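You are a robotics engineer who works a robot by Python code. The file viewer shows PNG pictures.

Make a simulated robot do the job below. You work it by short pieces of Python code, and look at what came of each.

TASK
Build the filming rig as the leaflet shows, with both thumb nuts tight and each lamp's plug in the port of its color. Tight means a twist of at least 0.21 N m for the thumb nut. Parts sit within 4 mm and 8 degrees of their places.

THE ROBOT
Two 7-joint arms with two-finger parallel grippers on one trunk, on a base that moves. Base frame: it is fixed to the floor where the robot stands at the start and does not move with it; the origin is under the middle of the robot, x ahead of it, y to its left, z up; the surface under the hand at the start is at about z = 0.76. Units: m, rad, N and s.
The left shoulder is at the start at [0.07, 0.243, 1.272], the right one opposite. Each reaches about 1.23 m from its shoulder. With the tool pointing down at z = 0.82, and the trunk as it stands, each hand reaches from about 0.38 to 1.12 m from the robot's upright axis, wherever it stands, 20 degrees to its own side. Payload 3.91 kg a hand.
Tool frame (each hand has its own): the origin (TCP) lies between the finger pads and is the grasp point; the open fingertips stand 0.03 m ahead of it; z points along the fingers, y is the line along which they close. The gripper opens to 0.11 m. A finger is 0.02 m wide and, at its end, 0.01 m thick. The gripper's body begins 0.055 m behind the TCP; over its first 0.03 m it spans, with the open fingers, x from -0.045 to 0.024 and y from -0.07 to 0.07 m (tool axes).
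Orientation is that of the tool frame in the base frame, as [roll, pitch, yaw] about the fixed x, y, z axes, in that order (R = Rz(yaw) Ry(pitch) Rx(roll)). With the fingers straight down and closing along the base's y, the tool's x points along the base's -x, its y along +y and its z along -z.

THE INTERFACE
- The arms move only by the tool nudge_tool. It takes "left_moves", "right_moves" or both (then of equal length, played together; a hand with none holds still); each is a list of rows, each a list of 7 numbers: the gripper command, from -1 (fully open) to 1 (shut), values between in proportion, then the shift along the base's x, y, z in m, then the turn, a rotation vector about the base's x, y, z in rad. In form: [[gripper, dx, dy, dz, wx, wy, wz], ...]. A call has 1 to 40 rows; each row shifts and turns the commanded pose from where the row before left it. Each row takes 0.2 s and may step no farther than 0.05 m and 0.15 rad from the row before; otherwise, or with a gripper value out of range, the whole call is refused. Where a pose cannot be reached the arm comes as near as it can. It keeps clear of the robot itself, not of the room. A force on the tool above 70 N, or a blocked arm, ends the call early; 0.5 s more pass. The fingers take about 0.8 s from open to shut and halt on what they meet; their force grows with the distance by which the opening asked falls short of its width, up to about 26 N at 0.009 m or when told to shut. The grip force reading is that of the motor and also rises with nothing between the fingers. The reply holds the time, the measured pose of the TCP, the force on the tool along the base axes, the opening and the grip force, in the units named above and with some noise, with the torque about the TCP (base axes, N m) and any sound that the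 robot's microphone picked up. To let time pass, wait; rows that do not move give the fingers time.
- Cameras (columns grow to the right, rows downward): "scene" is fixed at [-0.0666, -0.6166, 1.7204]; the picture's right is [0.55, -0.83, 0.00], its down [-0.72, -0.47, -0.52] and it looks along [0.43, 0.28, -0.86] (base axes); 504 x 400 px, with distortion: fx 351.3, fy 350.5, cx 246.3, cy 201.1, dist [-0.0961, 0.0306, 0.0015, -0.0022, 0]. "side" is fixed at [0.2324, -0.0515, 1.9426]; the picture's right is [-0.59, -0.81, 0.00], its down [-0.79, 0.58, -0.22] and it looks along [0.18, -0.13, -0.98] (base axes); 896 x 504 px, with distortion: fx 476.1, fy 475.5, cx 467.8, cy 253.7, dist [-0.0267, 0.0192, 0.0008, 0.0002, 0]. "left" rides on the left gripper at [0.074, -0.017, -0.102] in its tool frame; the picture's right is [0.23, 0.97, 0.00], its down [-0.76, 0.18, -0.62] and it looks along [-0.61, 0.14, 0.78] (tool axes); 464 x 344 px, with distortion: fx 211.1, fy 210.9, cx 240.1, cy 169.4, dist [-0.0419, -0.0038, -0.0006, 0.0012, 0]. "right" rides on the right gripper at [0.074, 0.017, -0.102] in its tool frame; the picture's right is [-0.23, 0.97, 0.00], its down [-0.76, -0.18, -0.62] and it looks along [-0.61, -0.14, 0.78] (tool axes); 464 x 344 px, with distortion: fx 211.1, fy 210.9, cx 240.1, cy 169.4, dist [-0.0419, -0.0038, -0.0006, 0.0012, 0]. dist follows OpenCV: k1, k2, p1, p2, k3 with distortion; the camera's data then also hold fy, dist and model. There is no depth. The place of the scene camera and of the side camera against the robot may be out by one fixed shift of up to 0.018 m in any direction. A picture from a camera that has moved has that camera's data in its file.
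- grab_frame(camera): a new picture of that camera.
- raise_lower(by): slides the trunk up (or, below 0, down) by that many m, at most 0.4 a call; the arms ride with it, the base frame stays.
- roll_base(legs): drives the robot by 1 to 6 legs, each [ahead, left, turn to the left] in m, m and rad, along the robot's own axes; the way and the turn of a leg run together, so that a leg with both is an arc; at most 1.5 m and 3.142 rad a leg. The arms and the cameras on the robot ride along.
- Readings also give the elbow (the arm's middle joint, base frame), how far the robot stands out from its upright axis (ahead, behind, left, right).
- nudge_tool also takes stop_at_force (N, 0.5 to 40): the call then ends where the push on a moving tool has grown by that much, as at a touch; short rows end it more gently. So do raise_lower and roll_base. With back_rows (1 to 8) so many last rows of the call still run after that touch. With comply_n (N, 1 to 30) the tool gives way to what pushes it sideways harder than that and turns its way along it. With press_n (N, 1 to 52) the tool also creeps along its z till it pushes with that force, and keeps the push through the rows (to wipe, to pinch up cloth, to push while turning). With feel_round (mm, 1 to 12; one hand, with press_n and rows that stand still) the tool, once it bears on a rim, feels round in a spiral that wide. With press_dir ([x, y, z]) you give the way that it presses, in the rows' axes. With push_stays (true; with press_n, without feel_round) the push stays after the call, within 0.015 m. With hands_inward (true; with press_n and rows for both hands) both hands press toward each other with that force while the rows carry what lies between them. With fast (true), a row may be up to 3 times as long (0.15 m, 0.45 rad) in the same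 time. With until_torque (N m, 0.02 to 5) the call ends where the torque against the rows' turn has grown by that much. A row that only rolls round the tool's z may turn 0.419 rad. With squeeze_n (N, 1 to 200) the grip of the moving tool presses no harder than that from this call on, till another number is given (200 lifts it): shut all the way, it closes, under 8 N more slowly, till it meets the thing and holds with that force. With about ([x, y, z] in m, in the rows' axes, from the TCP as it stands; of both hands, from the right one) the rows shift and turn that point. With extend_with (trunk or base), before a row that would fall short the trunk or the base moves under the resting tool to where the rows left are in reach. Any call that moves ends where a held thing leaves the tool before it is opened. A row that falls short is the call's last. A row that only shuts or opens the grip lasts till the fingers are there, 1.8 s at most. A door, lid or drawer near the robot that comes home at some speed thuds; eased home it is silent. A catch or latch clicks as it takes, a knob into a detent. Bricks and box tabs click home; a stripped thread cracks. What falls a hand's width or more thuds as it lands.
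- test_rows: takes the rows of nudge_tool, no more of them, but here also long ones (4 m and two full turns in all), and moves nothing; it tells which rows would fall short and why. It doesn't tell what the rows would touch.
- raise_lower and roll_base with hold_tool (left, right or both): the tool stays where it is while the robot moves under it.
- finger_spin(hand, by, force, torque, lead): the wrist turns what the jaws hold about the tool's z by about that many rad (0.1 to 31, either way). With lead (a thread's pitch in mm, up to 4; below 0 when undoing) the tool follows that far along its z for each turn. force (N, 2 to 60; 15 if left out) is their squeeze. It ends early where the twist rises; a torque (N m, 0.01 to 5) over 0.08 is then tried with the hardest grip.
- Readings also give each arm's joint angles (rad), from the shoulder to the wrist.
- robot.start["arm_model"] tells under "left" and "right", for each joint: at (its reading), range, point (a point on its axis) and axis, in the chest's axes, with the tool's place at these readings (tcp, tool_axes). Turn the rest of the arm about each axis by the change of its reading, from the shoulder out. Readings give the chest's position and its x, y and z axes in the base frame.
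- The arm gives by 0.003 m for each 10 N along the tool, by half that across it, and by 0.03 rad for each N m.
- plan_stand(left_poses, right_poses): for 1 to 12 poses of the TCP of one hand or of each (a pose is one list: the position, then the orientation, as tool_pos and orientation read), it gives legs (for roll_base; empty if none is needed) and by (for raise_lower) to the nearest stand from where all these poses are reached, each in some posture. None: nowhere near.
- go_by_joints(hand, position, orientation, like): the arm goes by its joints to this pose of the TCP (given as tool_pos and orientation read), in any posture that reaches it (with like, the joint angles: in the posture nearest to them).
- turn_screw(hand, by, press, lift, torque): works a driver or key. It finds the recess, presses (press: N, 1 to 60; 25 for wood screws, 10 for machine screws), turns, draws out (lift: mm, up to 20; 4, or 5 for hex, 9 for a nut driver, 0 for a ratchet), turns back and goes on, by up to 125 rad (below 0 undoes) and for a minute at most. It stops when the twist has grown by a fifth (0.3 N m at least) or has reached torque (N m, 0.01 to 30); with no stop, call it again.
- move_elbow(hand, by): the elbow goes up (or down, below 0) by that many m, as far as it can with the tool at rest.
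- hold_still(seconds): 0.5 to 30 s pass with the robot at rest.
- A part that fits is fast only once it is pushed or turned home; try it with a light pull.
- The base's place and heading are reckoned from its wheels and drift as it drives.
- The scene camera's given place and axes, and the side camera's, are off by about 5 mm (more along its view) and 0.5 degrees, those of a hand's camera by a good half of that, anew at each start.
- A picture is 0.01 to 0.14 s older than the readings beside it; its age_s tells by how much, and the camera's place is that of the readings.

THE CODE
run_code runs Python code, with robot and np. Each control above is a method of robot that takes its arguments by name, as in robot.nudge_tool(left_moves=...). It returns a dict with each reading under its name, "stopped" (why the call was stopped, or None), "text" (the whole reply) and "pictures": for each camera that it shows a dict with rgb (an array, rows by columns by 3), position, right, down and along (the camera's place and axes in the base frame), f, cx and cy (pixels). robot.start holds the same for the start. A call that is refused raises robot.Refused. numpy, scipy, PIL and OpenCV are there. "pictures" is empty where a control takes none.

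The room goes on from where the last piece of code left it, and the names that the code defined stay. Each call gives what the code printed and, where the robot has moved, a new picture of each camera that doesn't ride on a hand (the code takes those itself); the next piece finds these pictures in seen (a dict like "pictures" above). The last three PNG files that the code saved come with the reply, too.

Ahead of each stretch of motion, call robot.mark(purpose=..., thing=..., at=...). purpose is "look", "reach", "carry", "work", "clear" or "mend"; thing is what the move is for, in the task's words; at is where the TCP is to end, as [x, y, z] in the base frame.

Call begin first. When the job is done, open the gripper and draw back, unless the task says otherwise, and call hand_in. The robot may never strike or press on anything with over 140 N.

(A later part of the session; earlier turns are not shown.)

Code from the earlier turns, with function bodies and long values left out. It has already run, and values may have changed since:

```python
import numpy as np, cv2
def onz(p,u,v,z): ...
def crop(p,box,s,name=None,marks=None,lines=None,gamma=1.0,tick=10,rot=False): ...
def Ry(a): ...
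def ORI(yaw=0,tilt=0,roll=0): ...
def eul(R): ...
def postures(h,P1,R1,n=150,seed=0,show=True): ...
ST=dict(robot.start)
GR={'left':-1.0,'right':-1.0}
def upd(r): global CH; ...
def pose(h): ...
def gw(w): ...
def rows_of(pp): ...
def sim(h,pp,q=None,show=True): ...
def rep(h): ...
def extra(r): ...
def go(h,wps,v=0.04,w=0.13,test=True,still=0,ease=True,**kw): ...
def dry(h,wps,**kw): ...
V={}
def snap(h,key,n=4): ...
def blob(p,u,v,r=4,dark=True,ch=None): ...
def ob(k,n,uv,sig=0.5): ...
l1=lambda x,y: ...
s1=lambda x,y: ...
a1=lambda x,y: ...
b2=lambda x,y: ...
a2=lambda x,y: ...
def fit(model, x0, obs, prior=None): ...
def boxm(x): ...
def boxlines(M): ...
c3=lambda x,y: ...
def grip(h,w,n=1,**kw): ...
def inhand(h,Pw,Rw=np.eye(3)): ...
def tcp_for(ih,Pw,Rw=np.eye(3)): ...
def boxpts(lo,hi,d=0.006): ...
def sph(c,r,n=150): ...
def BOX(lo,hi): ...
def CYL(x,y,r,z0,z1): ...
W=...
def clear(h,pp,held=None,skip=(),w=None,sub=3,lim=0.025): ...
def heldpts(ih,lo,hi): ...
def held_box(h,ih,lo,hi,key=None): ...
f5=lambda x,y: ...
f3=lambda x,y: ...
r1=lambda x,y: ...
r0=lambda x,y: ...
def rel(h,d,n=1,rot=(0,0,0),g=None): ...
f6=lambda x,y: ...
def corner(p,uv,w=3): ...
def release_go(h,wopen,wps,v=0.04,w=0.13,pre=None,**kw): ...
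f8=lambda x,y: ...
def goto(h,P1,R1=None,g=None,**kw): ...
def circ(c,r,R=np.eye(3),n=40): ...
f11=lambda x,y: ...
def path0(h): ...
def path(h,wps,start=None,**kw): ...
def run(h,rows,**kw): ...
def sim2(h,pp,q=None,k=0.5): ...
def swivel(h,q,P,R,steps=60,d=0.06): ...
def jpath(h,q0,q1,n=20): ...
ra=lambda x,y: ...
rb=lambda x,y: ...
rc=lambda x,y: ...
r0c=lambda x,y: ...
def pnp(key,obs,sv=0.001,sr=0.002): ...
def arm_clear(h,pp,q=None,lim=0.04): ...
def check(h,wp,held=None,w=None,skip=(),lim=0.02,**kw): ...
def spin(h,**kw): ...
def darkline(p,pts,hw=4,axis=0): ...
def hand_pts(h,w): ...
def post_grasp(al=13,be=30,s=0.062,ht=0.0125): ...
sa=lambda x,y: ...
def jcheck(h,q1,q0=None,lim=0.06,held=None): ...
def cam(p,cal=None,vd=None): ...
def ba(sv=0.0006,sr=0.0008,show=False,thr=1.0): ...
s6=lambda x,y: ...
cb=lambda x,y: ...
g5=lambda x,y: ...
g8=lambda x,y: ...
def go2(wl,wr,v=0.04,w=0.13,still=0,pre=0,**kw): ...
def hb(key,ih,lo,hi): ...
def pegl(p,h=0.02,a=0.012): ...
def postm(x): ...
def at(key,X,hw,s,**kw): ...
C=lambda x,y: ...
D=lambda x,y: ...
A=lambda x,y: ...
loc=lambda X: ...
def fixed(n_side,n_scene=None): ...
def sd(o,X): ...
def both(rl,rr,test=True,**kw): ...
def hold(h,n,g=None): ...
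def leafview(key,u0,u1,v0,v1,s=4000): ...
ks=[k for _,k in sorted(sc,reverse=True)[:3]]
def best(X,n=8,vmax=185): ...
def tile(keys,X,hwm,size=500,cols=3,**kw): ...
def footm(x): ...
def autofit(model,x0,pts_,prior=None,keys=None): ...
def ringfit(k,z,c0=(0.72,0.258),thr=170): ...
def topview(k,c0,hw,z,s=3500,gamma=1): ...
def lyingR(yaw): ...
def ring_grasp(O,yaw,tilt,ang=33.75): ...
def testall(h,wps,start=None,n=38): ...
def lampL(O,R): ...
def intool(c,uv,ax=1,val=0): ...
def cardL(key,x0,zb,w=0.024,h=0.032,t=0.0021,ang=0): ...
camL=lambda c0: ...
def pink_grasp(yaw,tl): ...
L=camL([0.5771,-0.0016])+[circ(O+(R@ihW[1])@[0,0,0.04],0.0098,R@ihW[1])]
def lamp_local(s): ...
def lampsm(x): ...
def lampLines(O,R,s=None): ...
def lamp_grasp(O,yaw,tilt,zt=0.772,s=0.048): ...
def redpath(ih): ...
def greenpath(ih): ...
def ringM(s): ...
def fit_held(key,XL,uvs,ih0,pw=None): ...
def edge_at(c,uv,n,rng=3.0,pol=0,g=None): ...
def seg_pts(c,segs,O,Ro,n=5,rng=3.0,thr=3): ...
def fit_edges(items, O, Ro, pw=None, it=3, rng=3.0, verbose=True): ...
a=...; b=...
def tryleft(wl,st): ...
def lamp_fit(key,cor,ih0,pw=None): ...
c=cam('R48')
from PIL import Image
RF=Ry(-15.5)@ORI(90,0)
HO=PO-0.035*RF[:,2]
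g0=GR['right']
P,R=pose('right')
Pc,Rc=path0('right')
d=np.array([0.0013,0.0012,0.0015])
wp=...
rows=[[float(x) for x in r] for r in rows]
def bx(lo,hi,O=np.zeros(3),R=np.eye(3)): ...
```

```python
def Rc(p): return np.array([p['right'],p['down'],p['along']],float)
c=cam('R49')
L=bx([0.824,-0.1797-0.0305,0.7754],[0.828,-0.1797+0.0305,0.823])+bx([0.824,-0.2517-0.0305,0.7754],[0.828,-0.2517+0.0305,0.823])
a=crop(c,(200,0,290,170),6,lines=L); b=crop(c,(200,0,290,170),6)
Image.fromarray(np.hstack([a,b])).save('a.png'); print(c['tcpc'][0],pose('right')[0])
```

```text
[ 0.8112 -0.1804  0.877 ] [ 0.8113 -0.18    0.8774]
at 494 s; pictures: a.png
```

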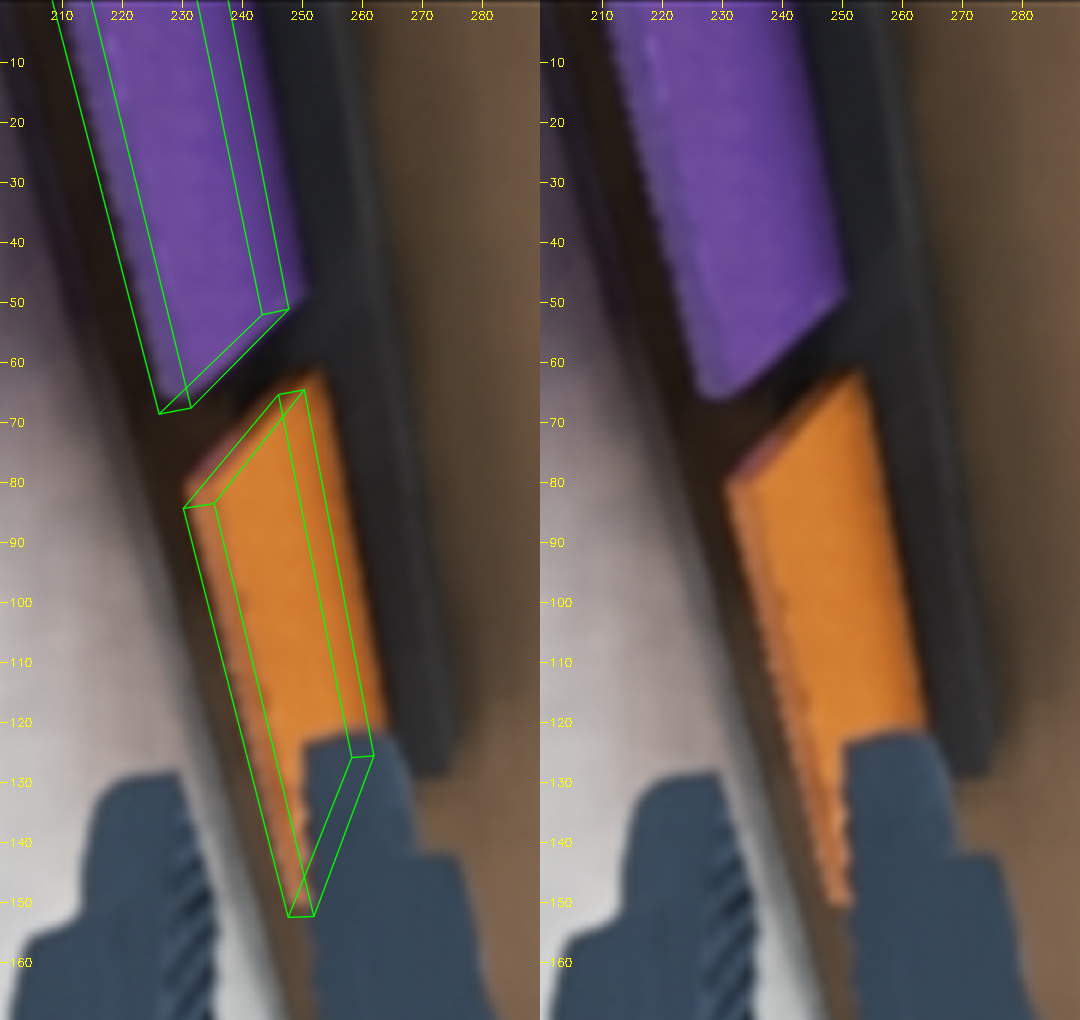

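```python
for uv in [(230.5,80.3),(235,79.5),(247.6,150.8),(226,66),(231,66)]:
    print(uv,[onz(c,uv,z).round(4) for z in(0.821,0.823)])
print(best([0.826,-0.18,0.823]))
ks=[k for _,k in best([0.826,-0.18,0.823])][:6]
L=bx([0.824,-0.1797-0.0305,0.7754],[0.828,-0.1797+0.0305,0.823])+bx([0.824,-0.2517-0.0305,0.7754],[0.828,-0.2517+0.0305,0.823])
Image.fromarray(tile(ks,[0.826,-0.21,0.805],0.075,lines=L)).save('a.png')
```

```text
Traceback (most recent call last):
  File "code192", line 2, in <module>
    print(uv,[onz(c,uv,z).round(4) for z in(0.821,0.823)])
              ~~~^^^^^^^^
TypeError: onz() missing 1 required positional argument: 'z'
at 494 s; pictures: none, as the robot has not moved
```

```python
for uv in [(230.5,80.3),(235,79.5),(247.6,150.8),(226,66),(231,66)]:
    print(uv,[onz(c,*uv,z).round(4) for z in(0.821,0.823)])
print(best([0.826,-0.18,0.823]))
ks=[k for _,k in best([0.826,-0.18,0.823])][:6]
L=bx([0.824,-0.1797-0.0305,0.7754],[0.828,-0.1797+0.0305,0.823])+bx([0.824,-0.2517-0.0305,0.7754],[0.828,-0.2517+0.0305,0.823])
Image.fromarray(tile(ks,[0.826,-0.21,0.805],0.075,lines=L)).save('a.png')
```

```text
(230.5, 80.3) [array([ 0.8277, -0.2123,  0.821 ]), array([ 0.8269, -0.2129,  0.823 ])]
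(235, 79.5) [array([ 0.8242, -0.2124,  0.821 ]), array([ 0.8235, -0.2129,  0.823 ])]
(247.6, 150.8) [array([ 0.8284, -0.1495,  0.821 ]), array([ 0.8276, -0.1509,  0.823 ])]
(226, 66) [array([ 0.8283, -0.2224,  0.821 ]), array([ 0.8275, -0.2228,  0.823 ])]
(231, 66) [array([ 0.8247, -0.2218,  0.821 ]), array([ 0.824 , -0.2222,  0.823 ])]
[(0.82, 'R49'), (1.09, 'L17'), (2.0, 'L31'), (2.05, 'L0'), (2.15, 'L35'), (2.19, 'L34'), (2.22, 'L33'), (2.25, 'L6')]
at 494 s; pictures: a.png
```

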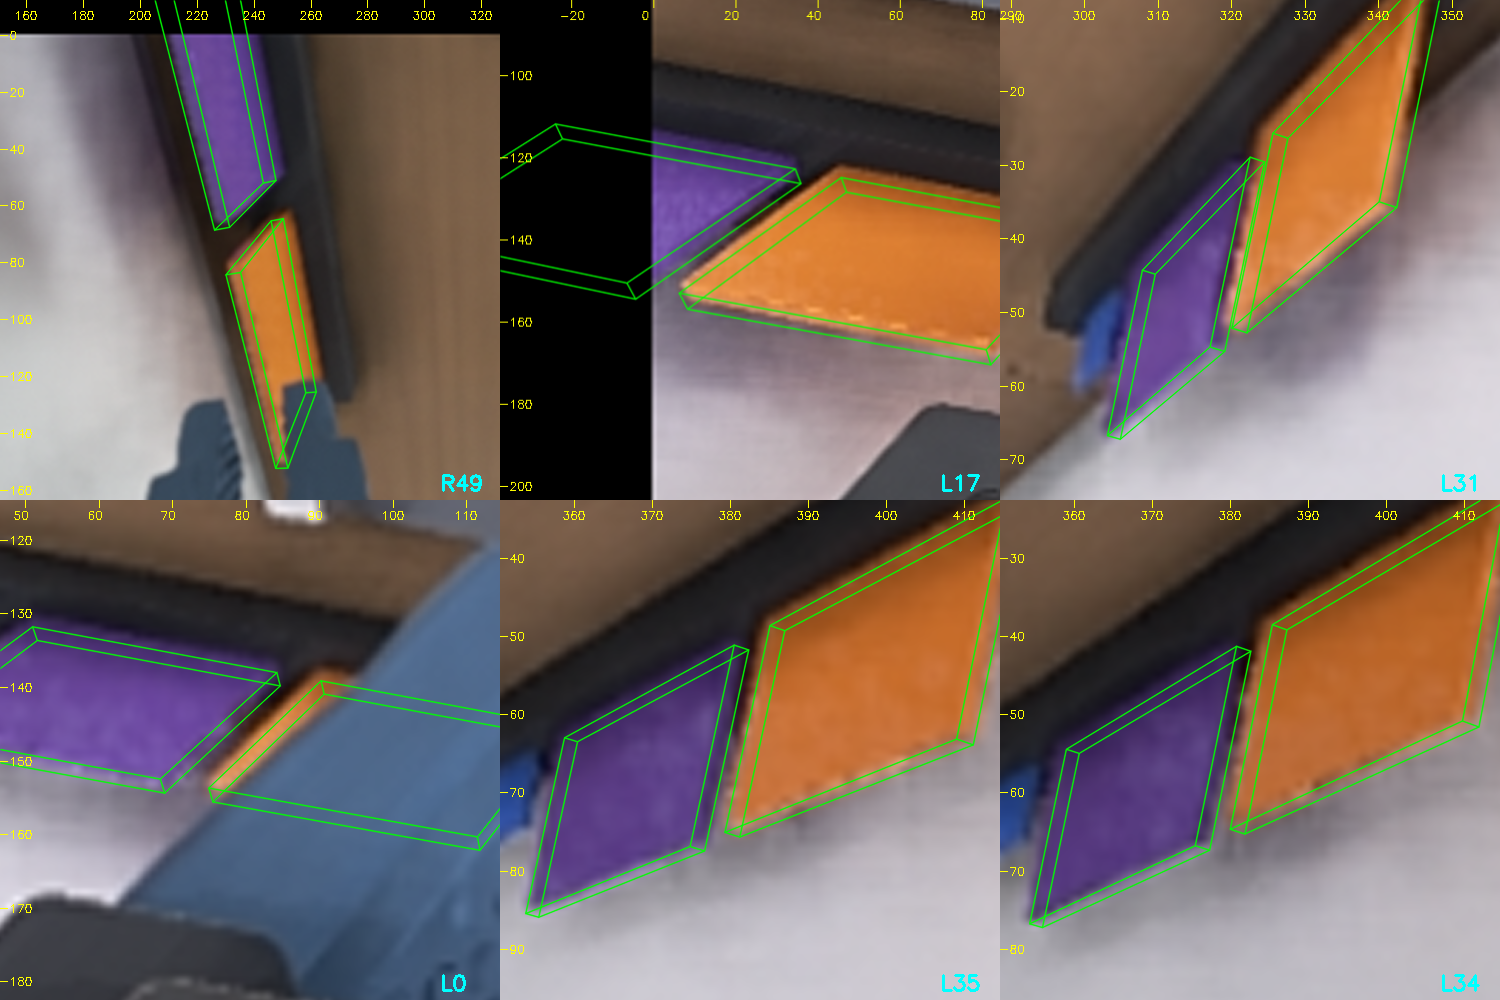

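```python
P_,R_=c['tcpc']; tip=P_+0.03*R_[:,2]; dd=np.array([0.826,-0.1813,0.8143])-tip; print(tip,dd)
robot.mark(purpose='reach',thing='orange filter',at=[float(x) for x in P_+dd])
g=gw(0.013)
r=run('right',[[g,*(dd*f).tolist(),0,0,0] for f in(0.35,0.35,0.2,0.1)]+[[g,0,0,0,0,0,0]])
c=cam(snap('right','R50')); P_,R_=c['tcpc']; print('tip',P_+0.03*R_[:,2])
a=crop(c,(190,20,290,200),5,lines=bx([0.8237,-0.2126,0.7754],[0.8275,-0.1503,0.8225])); b=crop(c,(190,20,290,200),5)
Image.fromarray(np.hstack([a,b])).save('a.png')
```

```text
[ 0.8192 -0.1804  0.8481] [ 0.0068 -0.0009 -0.0338]
right t 495.7 P [ 0.8182 -0.1818  0.845 ] z [ 0.267  0.001 -0.964] y [-0.964  0.    -0.267] F [0.5, -0.4, -0.2] T [0.03, 0.0, -0.03] w 0.0126 gf 0.1
   q [0.946, 0.744, -1.452, 1.525, 0.881, -1.068, -0.649] el [0.4146, -0.5052, 1.2105] chest [0.015, 0.0782, 1.4529]
   err mm [ 1.8 -1.2  1.1] mrad [ 1.  -0.1 -0.2]
tip [ 0.8262 -0.1816  0.8153]
at 496 s; pictures: scene, side, a.png
```

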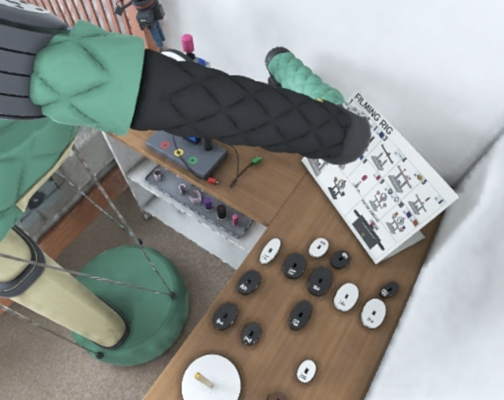

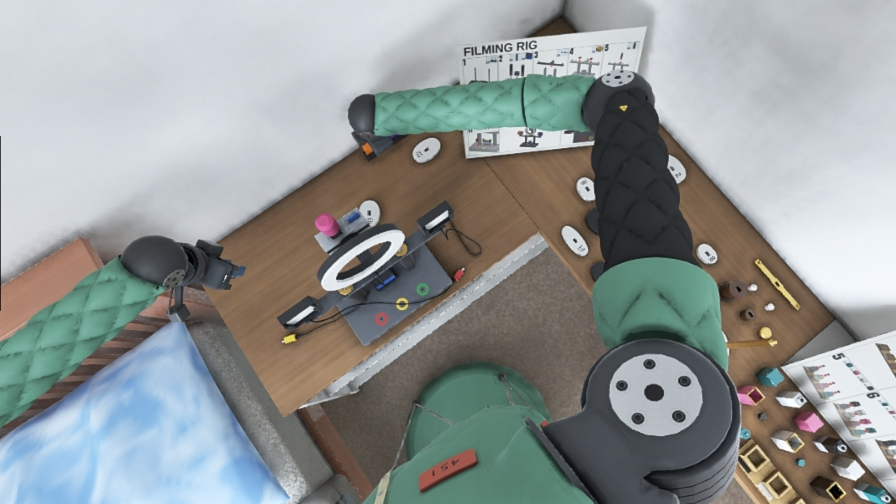

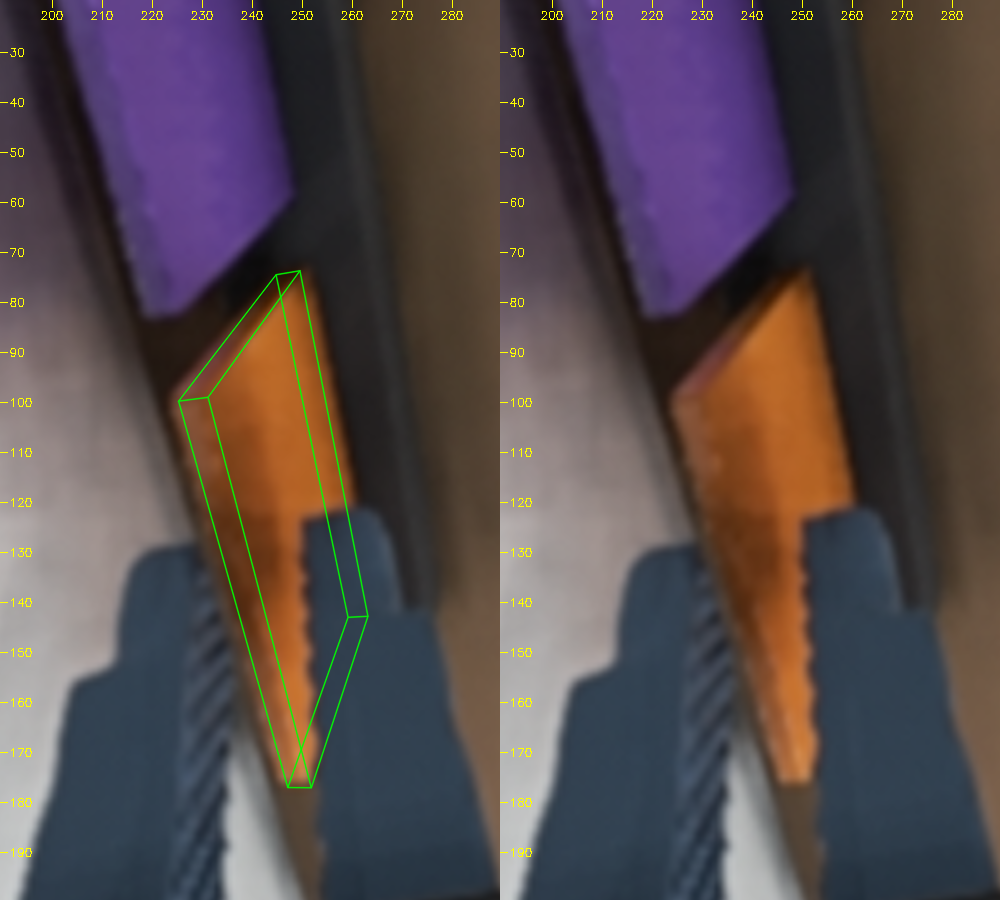

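```python
robot.mark(purpose='reach',thing='orange filter',at=[0.819,-0.1816,0.844])
r=run('right',[[gw(0.013),0.0007,0,-0.0011,0,0,0],[1,0,0,0,0,0,0]],squeeze_n=6)
snap('right','R51')
robot.mark(purpose='carry',thing='orange filter',at=[0.819,-0.1816,0.879])
if 0.002<ST['right_grip_width']<0.009:
    r=run('right',[[1,0,0,0.015,0,0,0],[1,0,0,0.02,0,0,0]],squeeze_n=6)
snap('right','R52')
Image.fromarray(np.hstack([crop(cam(k),(170,20,310,200),4.5) for k in('R51','R52')])).save('a.png')
```

```text
right t 497.4 P [ 0.8181 -0.1821  0.8431] z [ 0.267  0.001 -0.964] y [-0.964  0.    -0.267] F [-1.1, 0.0, 1.6] T [-0.01, 0.04, 0.0] w 0.0051 gf 6.5
   q [0.946, 0.742, -1.45, 1.522, 0.883, -1.07, -0.651] el [0.4147, -0.5045, 1.2055] chest [0.0146, 0.0783, 1.4529]
   err mm [ 1.  -1.5  0.3] mrad [ 1.  -0.1 -0.2]
right t 498.4 P [ 0.8175 -0.1804  0.8789] z [ 0.267  0.001 -0.964] y [-0.964  0.    -0.267] F [-0.5, 0.0, 0.3] T [0.02, 0.01, -0.02] w 0.0037 gf 4.7
   q [0.969, 0.766, -1.435, 1.578, 0.899, -1.115, -0.644] el [0.4138, -0.5146, 1.2213] chest [0.0149, 0.0782, 1.4529]
   err mm [0.4 0.2 1.1] mrad [ 1.  -0.1 -0.2]
at 498 s; pictures: scene, side, a.png
```

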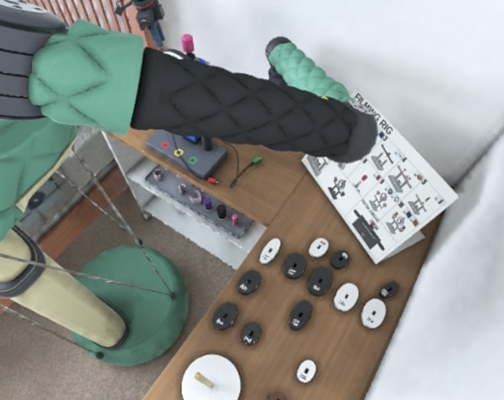

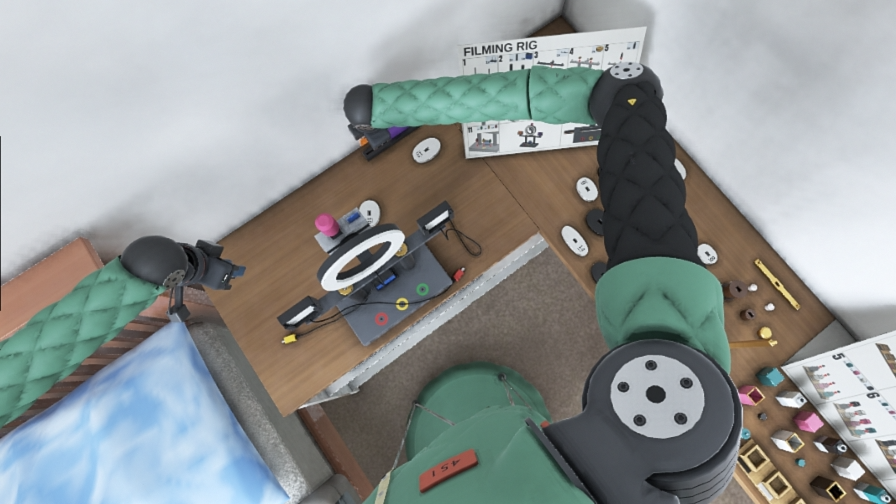

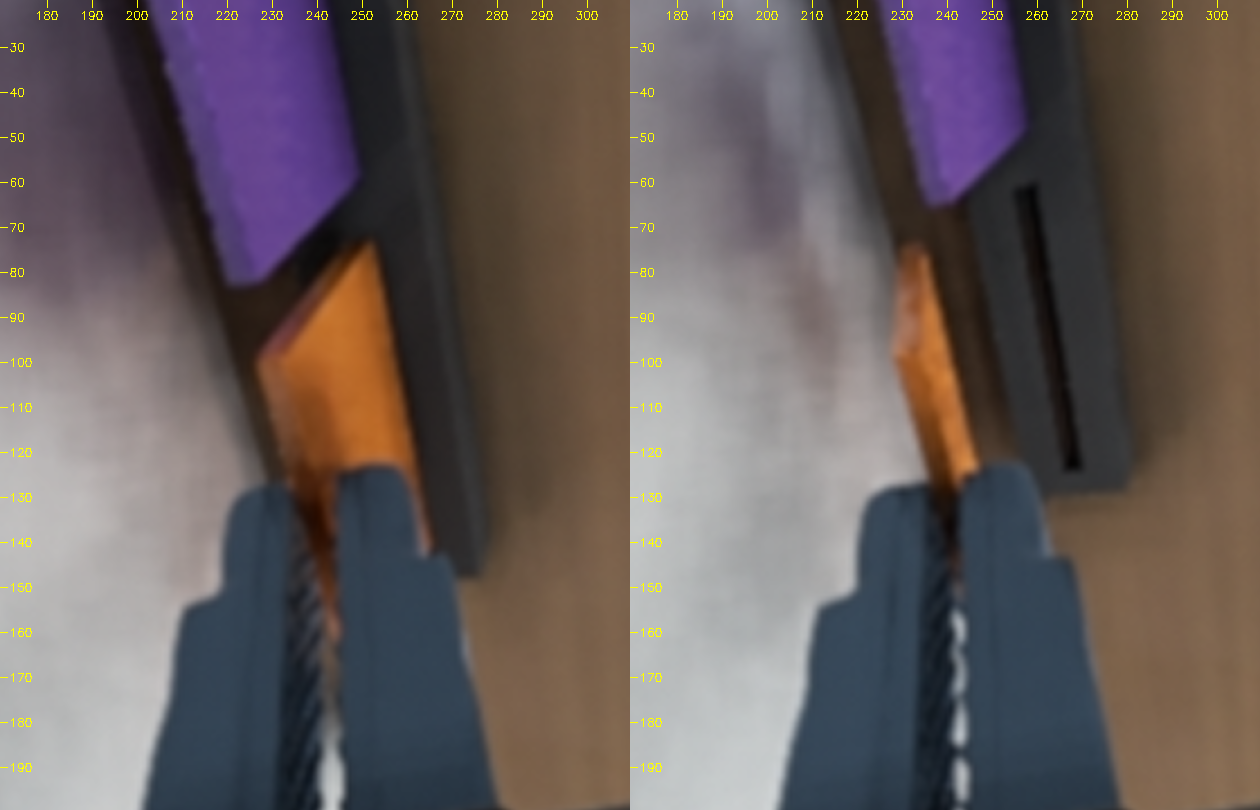

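```python
c=cam('R52'); P_,R_=c['tcpc']
for uv in [(228.3,99),(229.5,74.2),(235.5,73.5)]:
    print(uv,intool(c,uv,1,0.002).round(4),intool(c,uv,1,-0.002).round(4),intool(c,uv,0,0.031).round(4))
L=bx([-0.031,-0.002,0.0215],[0.031,0.002,0.078],P_,R_)
Image.fromarray(np.hstack([crop(c,(210,55,270,165),9,lines=L),crop(c,(210,55,270,165),9)])).save('a.png')
RU=ORI(90,0)
held=boxpts([-0.031,-0.002,0.0215],[0.031,0.002,0.079],0.005)
HL=np.array([0.5156-0.0095,0.1635,1.009+0.006+0.079])
wp=[([0.78,-0.18,0.95],Ry(-10)@RU),([0.66,-0.13,1.12],RU),([0.655,0.02,1.15],RU),([0.60,0.14,1.14],RU),(HL+[0.01,0,0.015],RU),(HL,RU)]
E=check('right',wp,held=held,lim=0.04)
print(ST['left_elbow'] if 'left_elbow' in ST else ST.keys())
```

```text
(228.3, 99) [0.0388 0.002  0.0004] [ 0.0291 -0.002   0.0289] [ 0.031  -0.0012  0.0233]
(229.5, 74.2) [0.042  0.002  0.0338] [ 0.0331 -0.002   0.0717] [ 0.031  -0.003   0.0807]
(235.5, 73.5) [0.0306 0.002  0.0797] [ 0.0186 -0.002   0.1305] [0.031  0.0021 0.0782]
19 rows every row is in reach
  clr ('held', 'filters') -2.5 at [ 0.81  -0.181  0.892]
  clr ('held', 'lampLM') 6.0 at [0.506 0.164 1.094]
  clr ('body', 'wall') 6.1 at [ 0.815 -0.181  0.882]
  clr ('held', 'wall') 23.2 at [ 0.815 -0.181  0.882]
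  clr ('fingers', 'wall') 25.3 at [ 0.815 -0.181  0.882]
  clr ('held', 'camB') 28.8 at [0.624 0.088 1.144]
  clr ('fingers', 'filters') 29.3 at [ 0.815 -0.181  0.882]
  clr ('held', 'rack') 29.7 at [ 0.815 -0.181  0.882]
  clr ('fingers', 'micM') 37.1 at [0.645 0.04  1.148]
  clr ('held', 'ringM') 39.0 at [0.535 0.158 1.115]
sim2 elbow min [ 0.4065 -0.5627  1.2268] max [ 0.5453 -0.3332  1.3097] err 0.0 q [ 1.12  0.39 -1.5   2.14  1.16 -1.7   0.13]
  arm []
[0.4599, 0.6924, 1.3831]
at 498 s; pictures: scene, side, a.png
```

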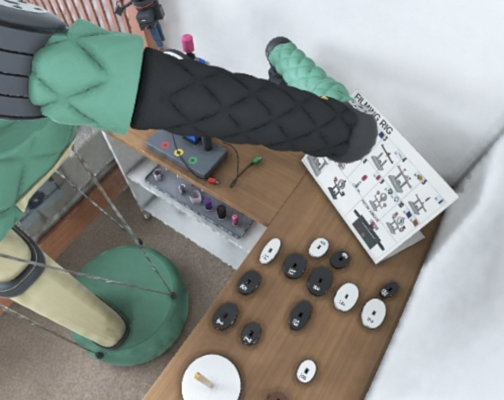

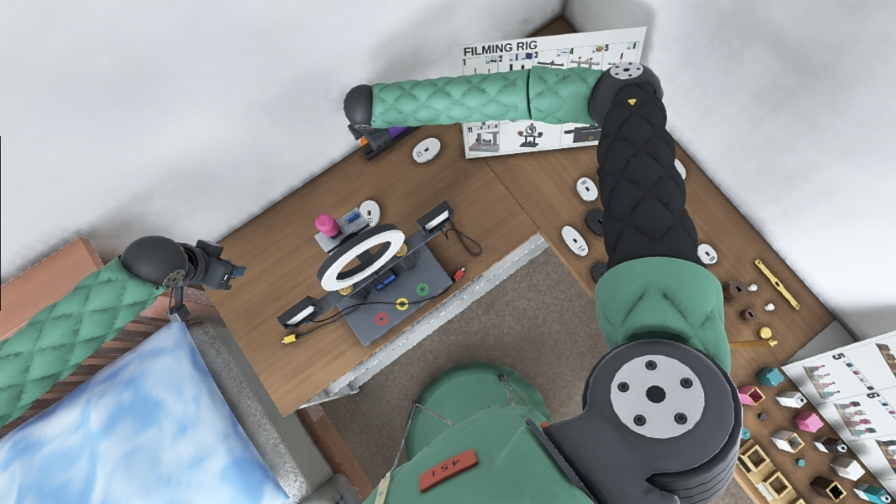

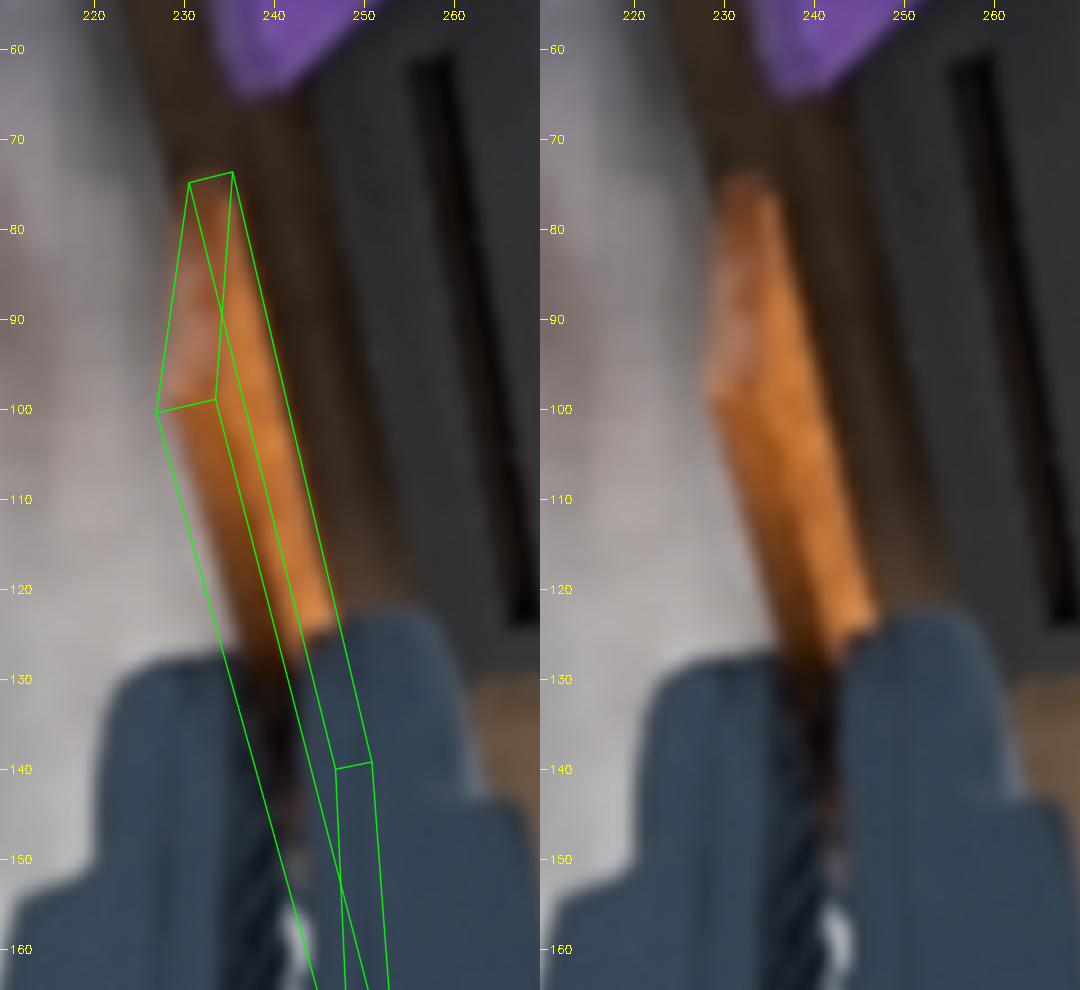

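```python
from scipy.spatial import cKDTree
def handcloud(h,P,R,w,held=None):
    X=np.vstack(list(hand_pts(h,w).values())+([held] if held is not None else [])); return X@R.T+P
def hand_hand(h,pp,other_pose,ow=0.02,held=None):
    o='left' if h=='right' else 'right'; T=cKDTree(handcloud(o,*other_pose,ow))
    ds=[(T.query(handcloud(h,p[0],p[1],0.055*(1-p[2]),held))[0].min(),p[0].round(3)) for p in pp]; return min(ds,key=lambda t:t[0])
W['filters']=BOX([0.822,-0.285,0.76],[0.829,-0.2222,0.823])
wp=[([0.80,-0.17,0.94],Ry(-12)@RU),([0.685,-0.05,1.12],RU),([0.61,0.085,1.17],RU),([0.525,0.156,1.13],RU),(HL,RU)]
E=check('right',wp,held=held,lim=0.04); print(hand_hand('right',path('right',wp),pose('left'),held=held))
snap('left','L57'); Image.fromarray(cv2.resize(V['L57']['rgb'],None,fx=2.5,fy=2.5,interpolation=cv2.INTER_CUBIC)).save('a.png')
```

```text
18 rows every row is in reach
  clr ('body', 'wall') 5.1 at [ 0.816 -0.18   0.883]
  clr ('held', 'lampLM') 6.0 at [0.506 0.164 1.094]
  clr ('held', 'filters') 11.5 at [ 0.816 -0.18   0.883]
  clr ('held', 'camB') 18.8 at [0.603 0.09  1.165]
  clr ('held', 'wall') 22.0 at [ 0.816 -0.18   0.883]
  clr ('fingers', 'wall') 24.2 at [ 0.816 -0.18   0.883]
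  clr ('held', 'ringM') 26.2 at [0.548 0.137 1.141]
  clr ('fingers', 'micM') 27.7 at [0.635 0.04  1.153]
  clr ('held', 'rack') 29.9 at [ 0.816 -0.18   0.883]
  clr ('fingers', 'ringM') 31.3 at [0.567 0.121 1.15 ]
  clr ('held', 'micM') 32.0 at [0.623 0.061 1.161]
sim2 elbow min [ 0.4212 -0.5214  1.2263] max [ 0.5472 -0.3339  1.2925] err 0.0 q [ 1.13  0.39 -1.51  2.14  1.17 -1.69  0.14]
  arm []
(np.float64(0.03834370449826321), array([0.53 , 0.152, 1.132]))
at 498 s; pictures: scene, side, a.png
```

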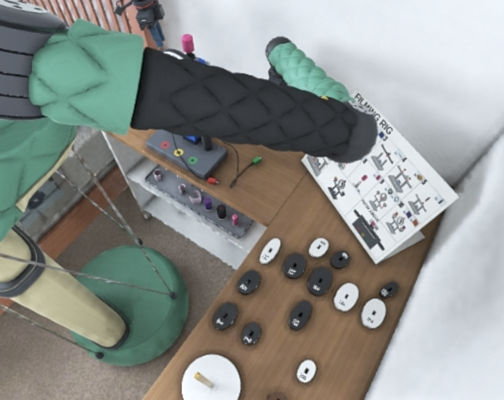

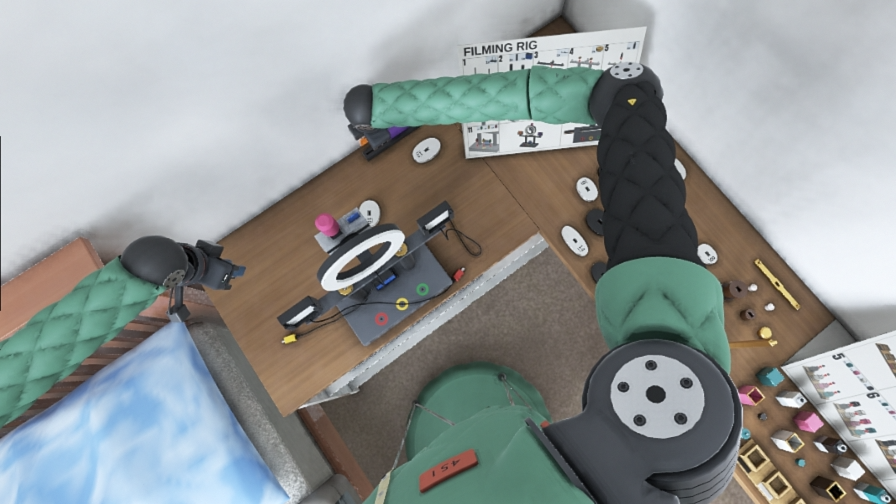

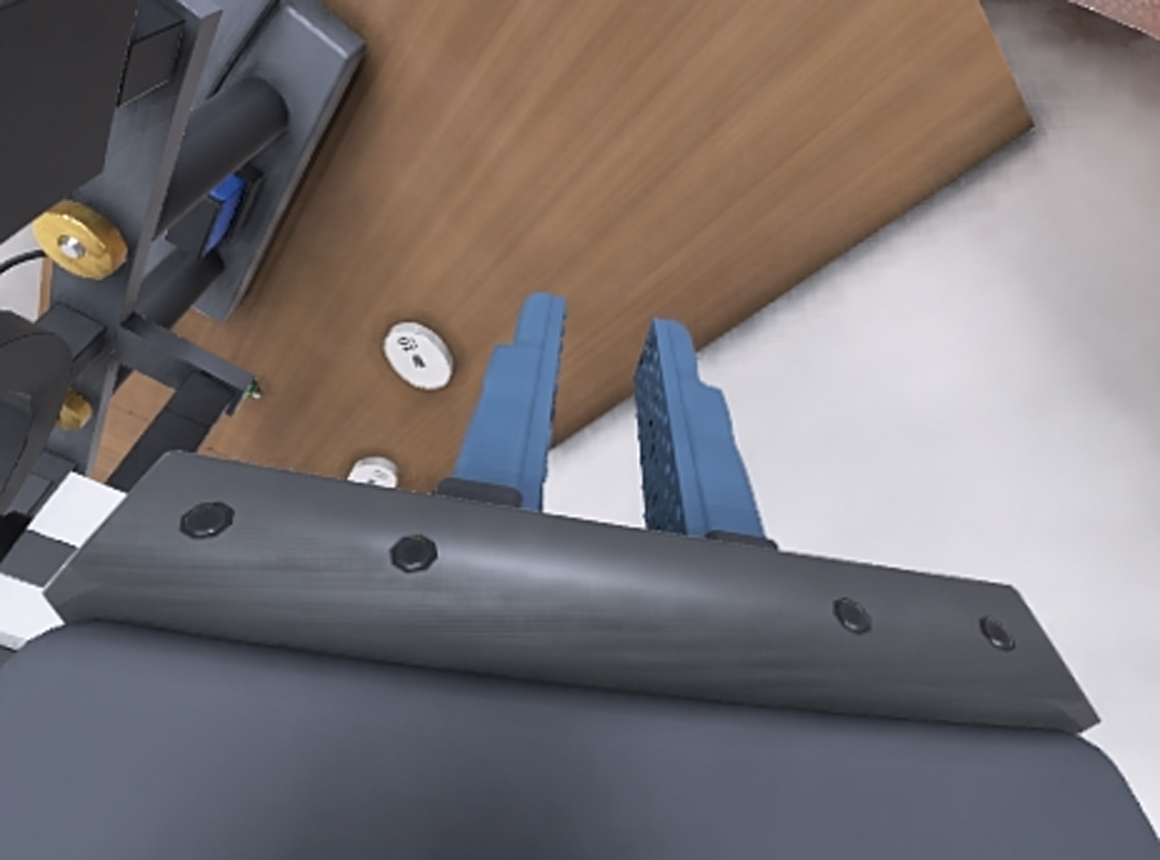

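```python
wp=[([0.80,-0.17,0.94],Ry(-12)@RU),([0.69,-0.05,1.125],RU),([0.612,0.088,1.175],RU),([0.525,0.156,1.135],RU),(HL+[-0.001,0,0.001],RU)]
robot.mark(purpose='carry',thing='orange filter',at=[float(x) for x in HL])
r=go('right',wp,still=1,squeeze_n=200)
c=cam(snap('right','R53')); P_,R_=c['tcpc']
OL=np.array([0.5156,0.1635,0.932])
L=bx([-0.031,-0.002,0.0225],[0.031,0.002,0.079],P_,R_)+lampLines(OL,np.eye(3))
Image.fromarray(np.hstack([crop(c,(200,40,290,170),7,lines=L),crop(c,(200,40,290,170),7,gamma=0.6)])).save('a.png')
Image.fromarray(cv2.resize(V['R53']['rgb'],None,fx=2.5,fy=2.5,interpolation=cv2.INTER_CUBIC)).save('b.png'); print(P_)
```

```text
right t 503.0 P [0.5074 0.1627 1.097 ] z [ 0.003  0.002 -1.   ] y [-1.     0.003 -0.003] F [-0.2, -0.5, 0.6] T [0.02, 0.0, 0.0] w 0.0031 gf 26.0
   q [1.112, 0.389, -1.478, 2.157, 1.155, -1.726, 0.143] el [0.5327, -0.3367, 1.2273] chest [0.0137, 0.0821, 1.4528]
   err mm [ 2.3 -0.8  2. ] mrad [ 2.  -2.6 -3.2]
[0.5073 0.1626 1.0964]
at 503 s; pictures: scene, side, a.png, b.png
```

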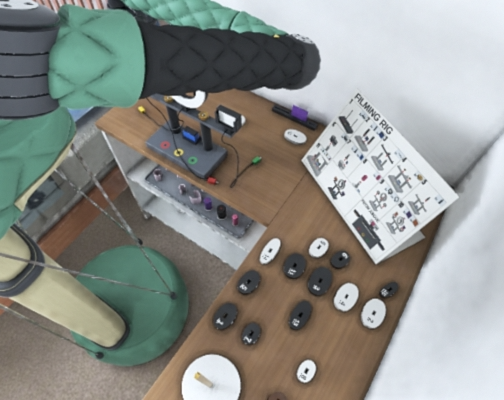

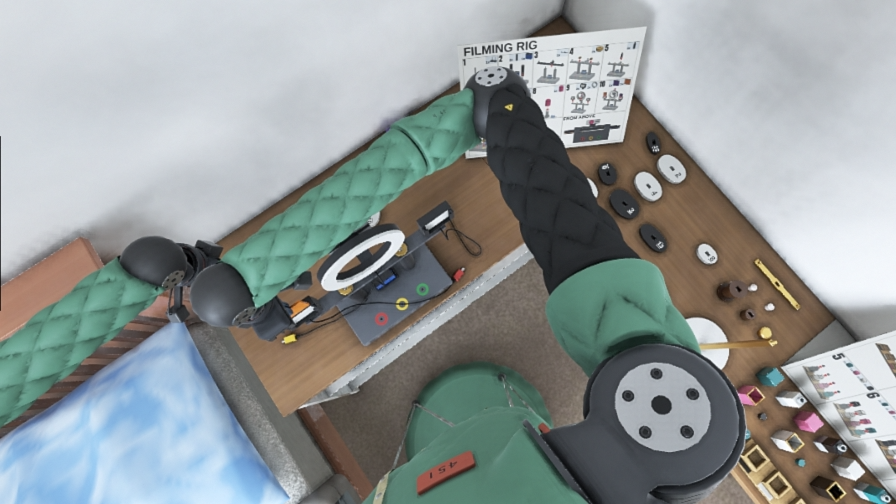

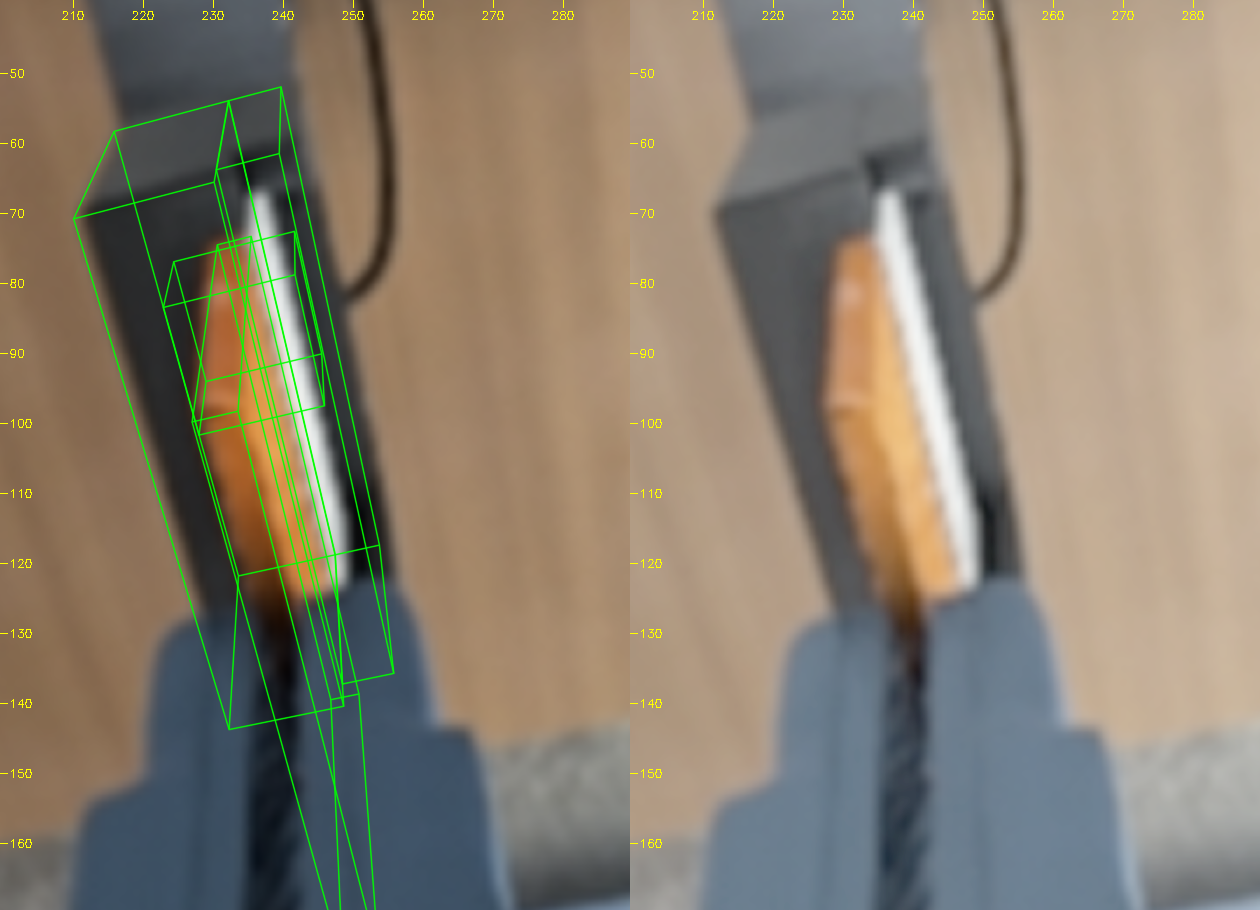

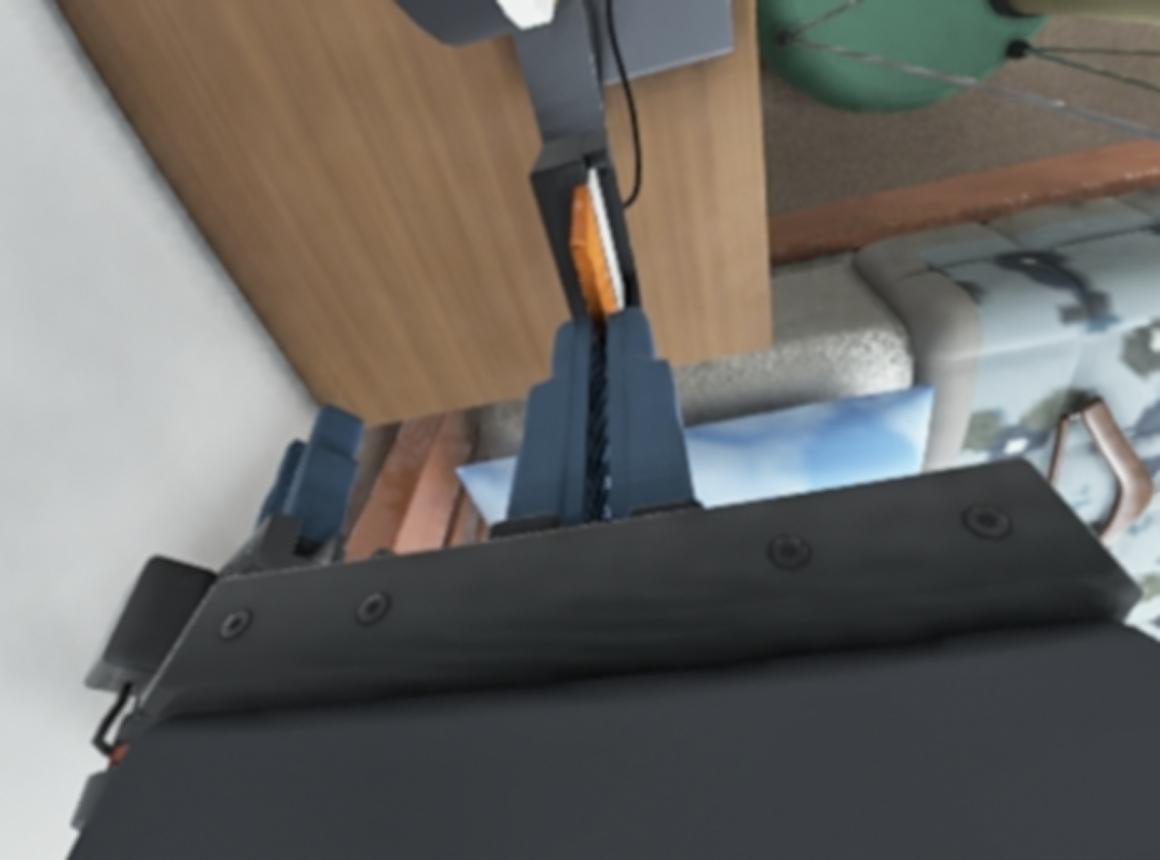

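```python
c=cam(snap('right','R53',16)); P_,R_=c['tcpc']; print(P_)
def enh(c,box,s,lo=20,hi=110,**kw):
    q=dict(c); q['rgb']=(np.clip((c['rgb'].astype(float)-lo)/(hi-lo),0,1)*255).astype(np.uint8); return crop(q,box,s,**kw)
Image.fromarray(np.hstack([enh(c,(205,48,260,130),12,tick=5),crop(c,(205,48,260,130),12,tick=5)])).save('a.png')
print(best([0.506,0.1635,1.0]))
```

```text
[0.5073 0.1626 1.0964]
[(0.56, 'L1'), (0.67, 'R43'), (0.7, 'R44'), (0.71, 'L24'), (1.0, 'R53'), (1.05, 'L10'), (1.06, 'R42'), (1.24, 'L41')]
at 503 s; pictures: a.png
```

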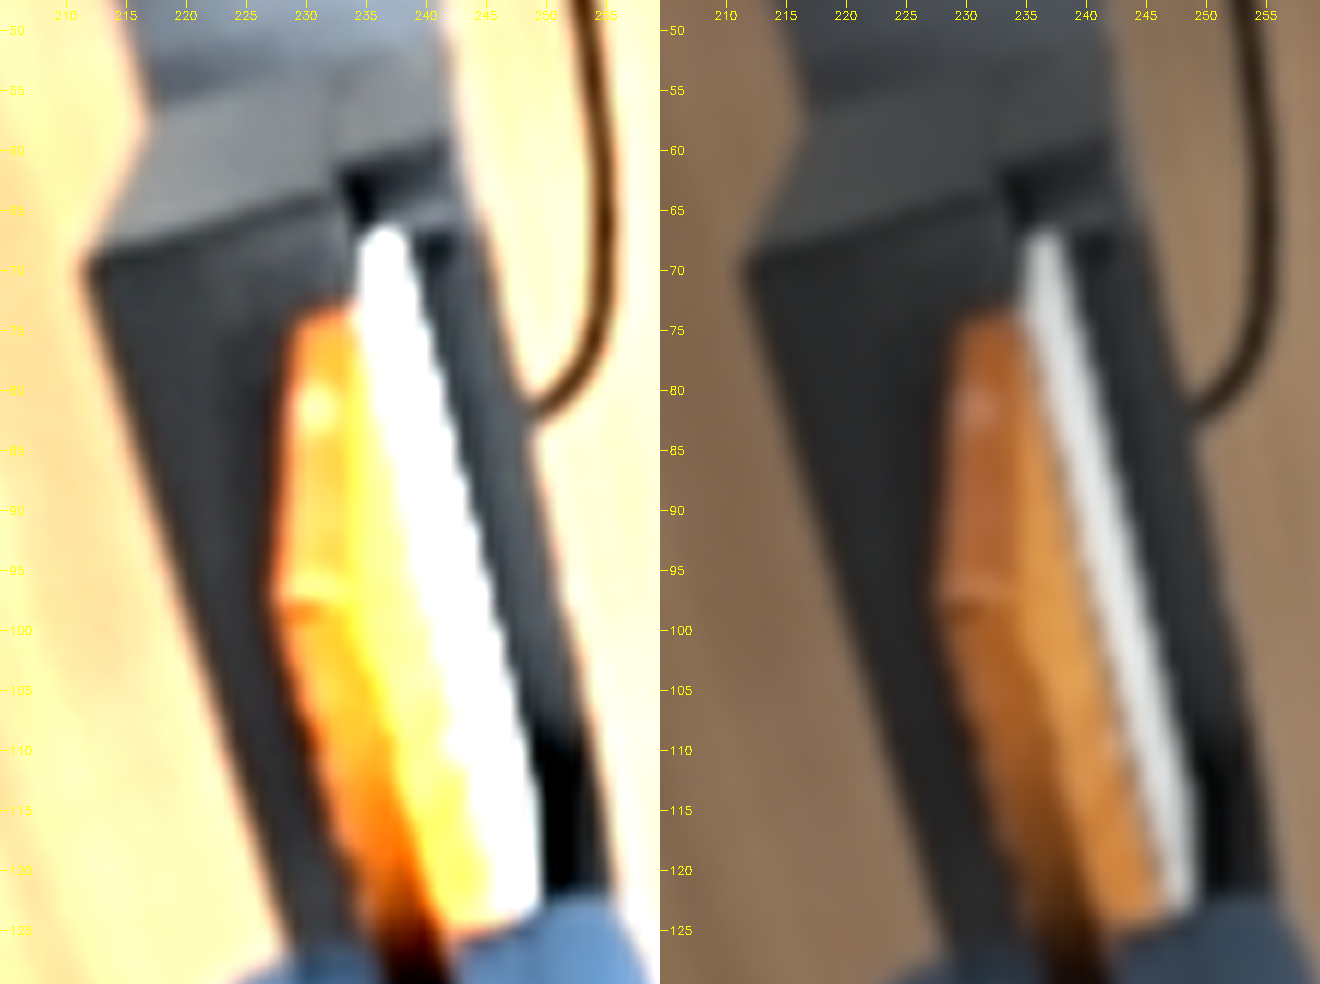

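```python
for nm,uv,z in [('back top',(211.3,69.3),1.009),('front top',(232.3,63.8),1.009),('rail outer front',(242.2,59.2),1.0025),('rail outer back',(232.5,61.3),1.0025),('lip inner front',(244,66.3),1.0025),('lip inner back',(239.5,67.3),1.0025),('back bottom',(216.7,57.5),0.958),('edge far',(228.3,127),1.009),('front far',(255.5,122),1.0025)]:
    print(nm,onz(c,*uv,z).round(4))
for uv in [(229.3,74.3),(234.8,73.2)]: print('filter',intool(c,uv,2,0.079).round(4),onz(c,*uv,P_[2]-0.079).round(4))
for uv in [(227.3,98),(233.5,97.3)]: print('filter top',intool(c,uv,0,0.031).round(4))
print(R_.round(4))
Image.fromarray(tile(['R43','R44','R48'],[0.506,0.1635,0.99],0.05,size=600,gamma=0.6)).save('a.png')
```

```text
back top [0.5248 0.1259 1.009 ]
front top [0.5067 0.1259 1.009 ]
rail outer front [0.4983 0.1256 1.0025]
rail outer back [0.5066 0.1253 1.0025]
lip inner front [0.4981 0.1314 1.0025]
lip inner back [0.502  0.1313 1.0025]
back bottom [0.5251 0.1263 0.958 ]
edge far [0.5251 0.1807 1.009 ]
front far [0.4983 0.1848 1.0025]
filter [ 0.0314 -0.003   0.079 ] [0.5103 0.1313 1.0174]
filter [0.0312 0.0016 0.079 ] [0.5058 0.1315 1.0174]
filter top [ 0.031  -0.0019  0.0254]
filter top [0.031  0.002  0.0241]
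[[-0.0023 -1.      0.0017]
 [-1.      0.0023  0.0018]
 [-0.0018 -0.0017 -1.    ]]
at 503 s; pictures: a.png
```

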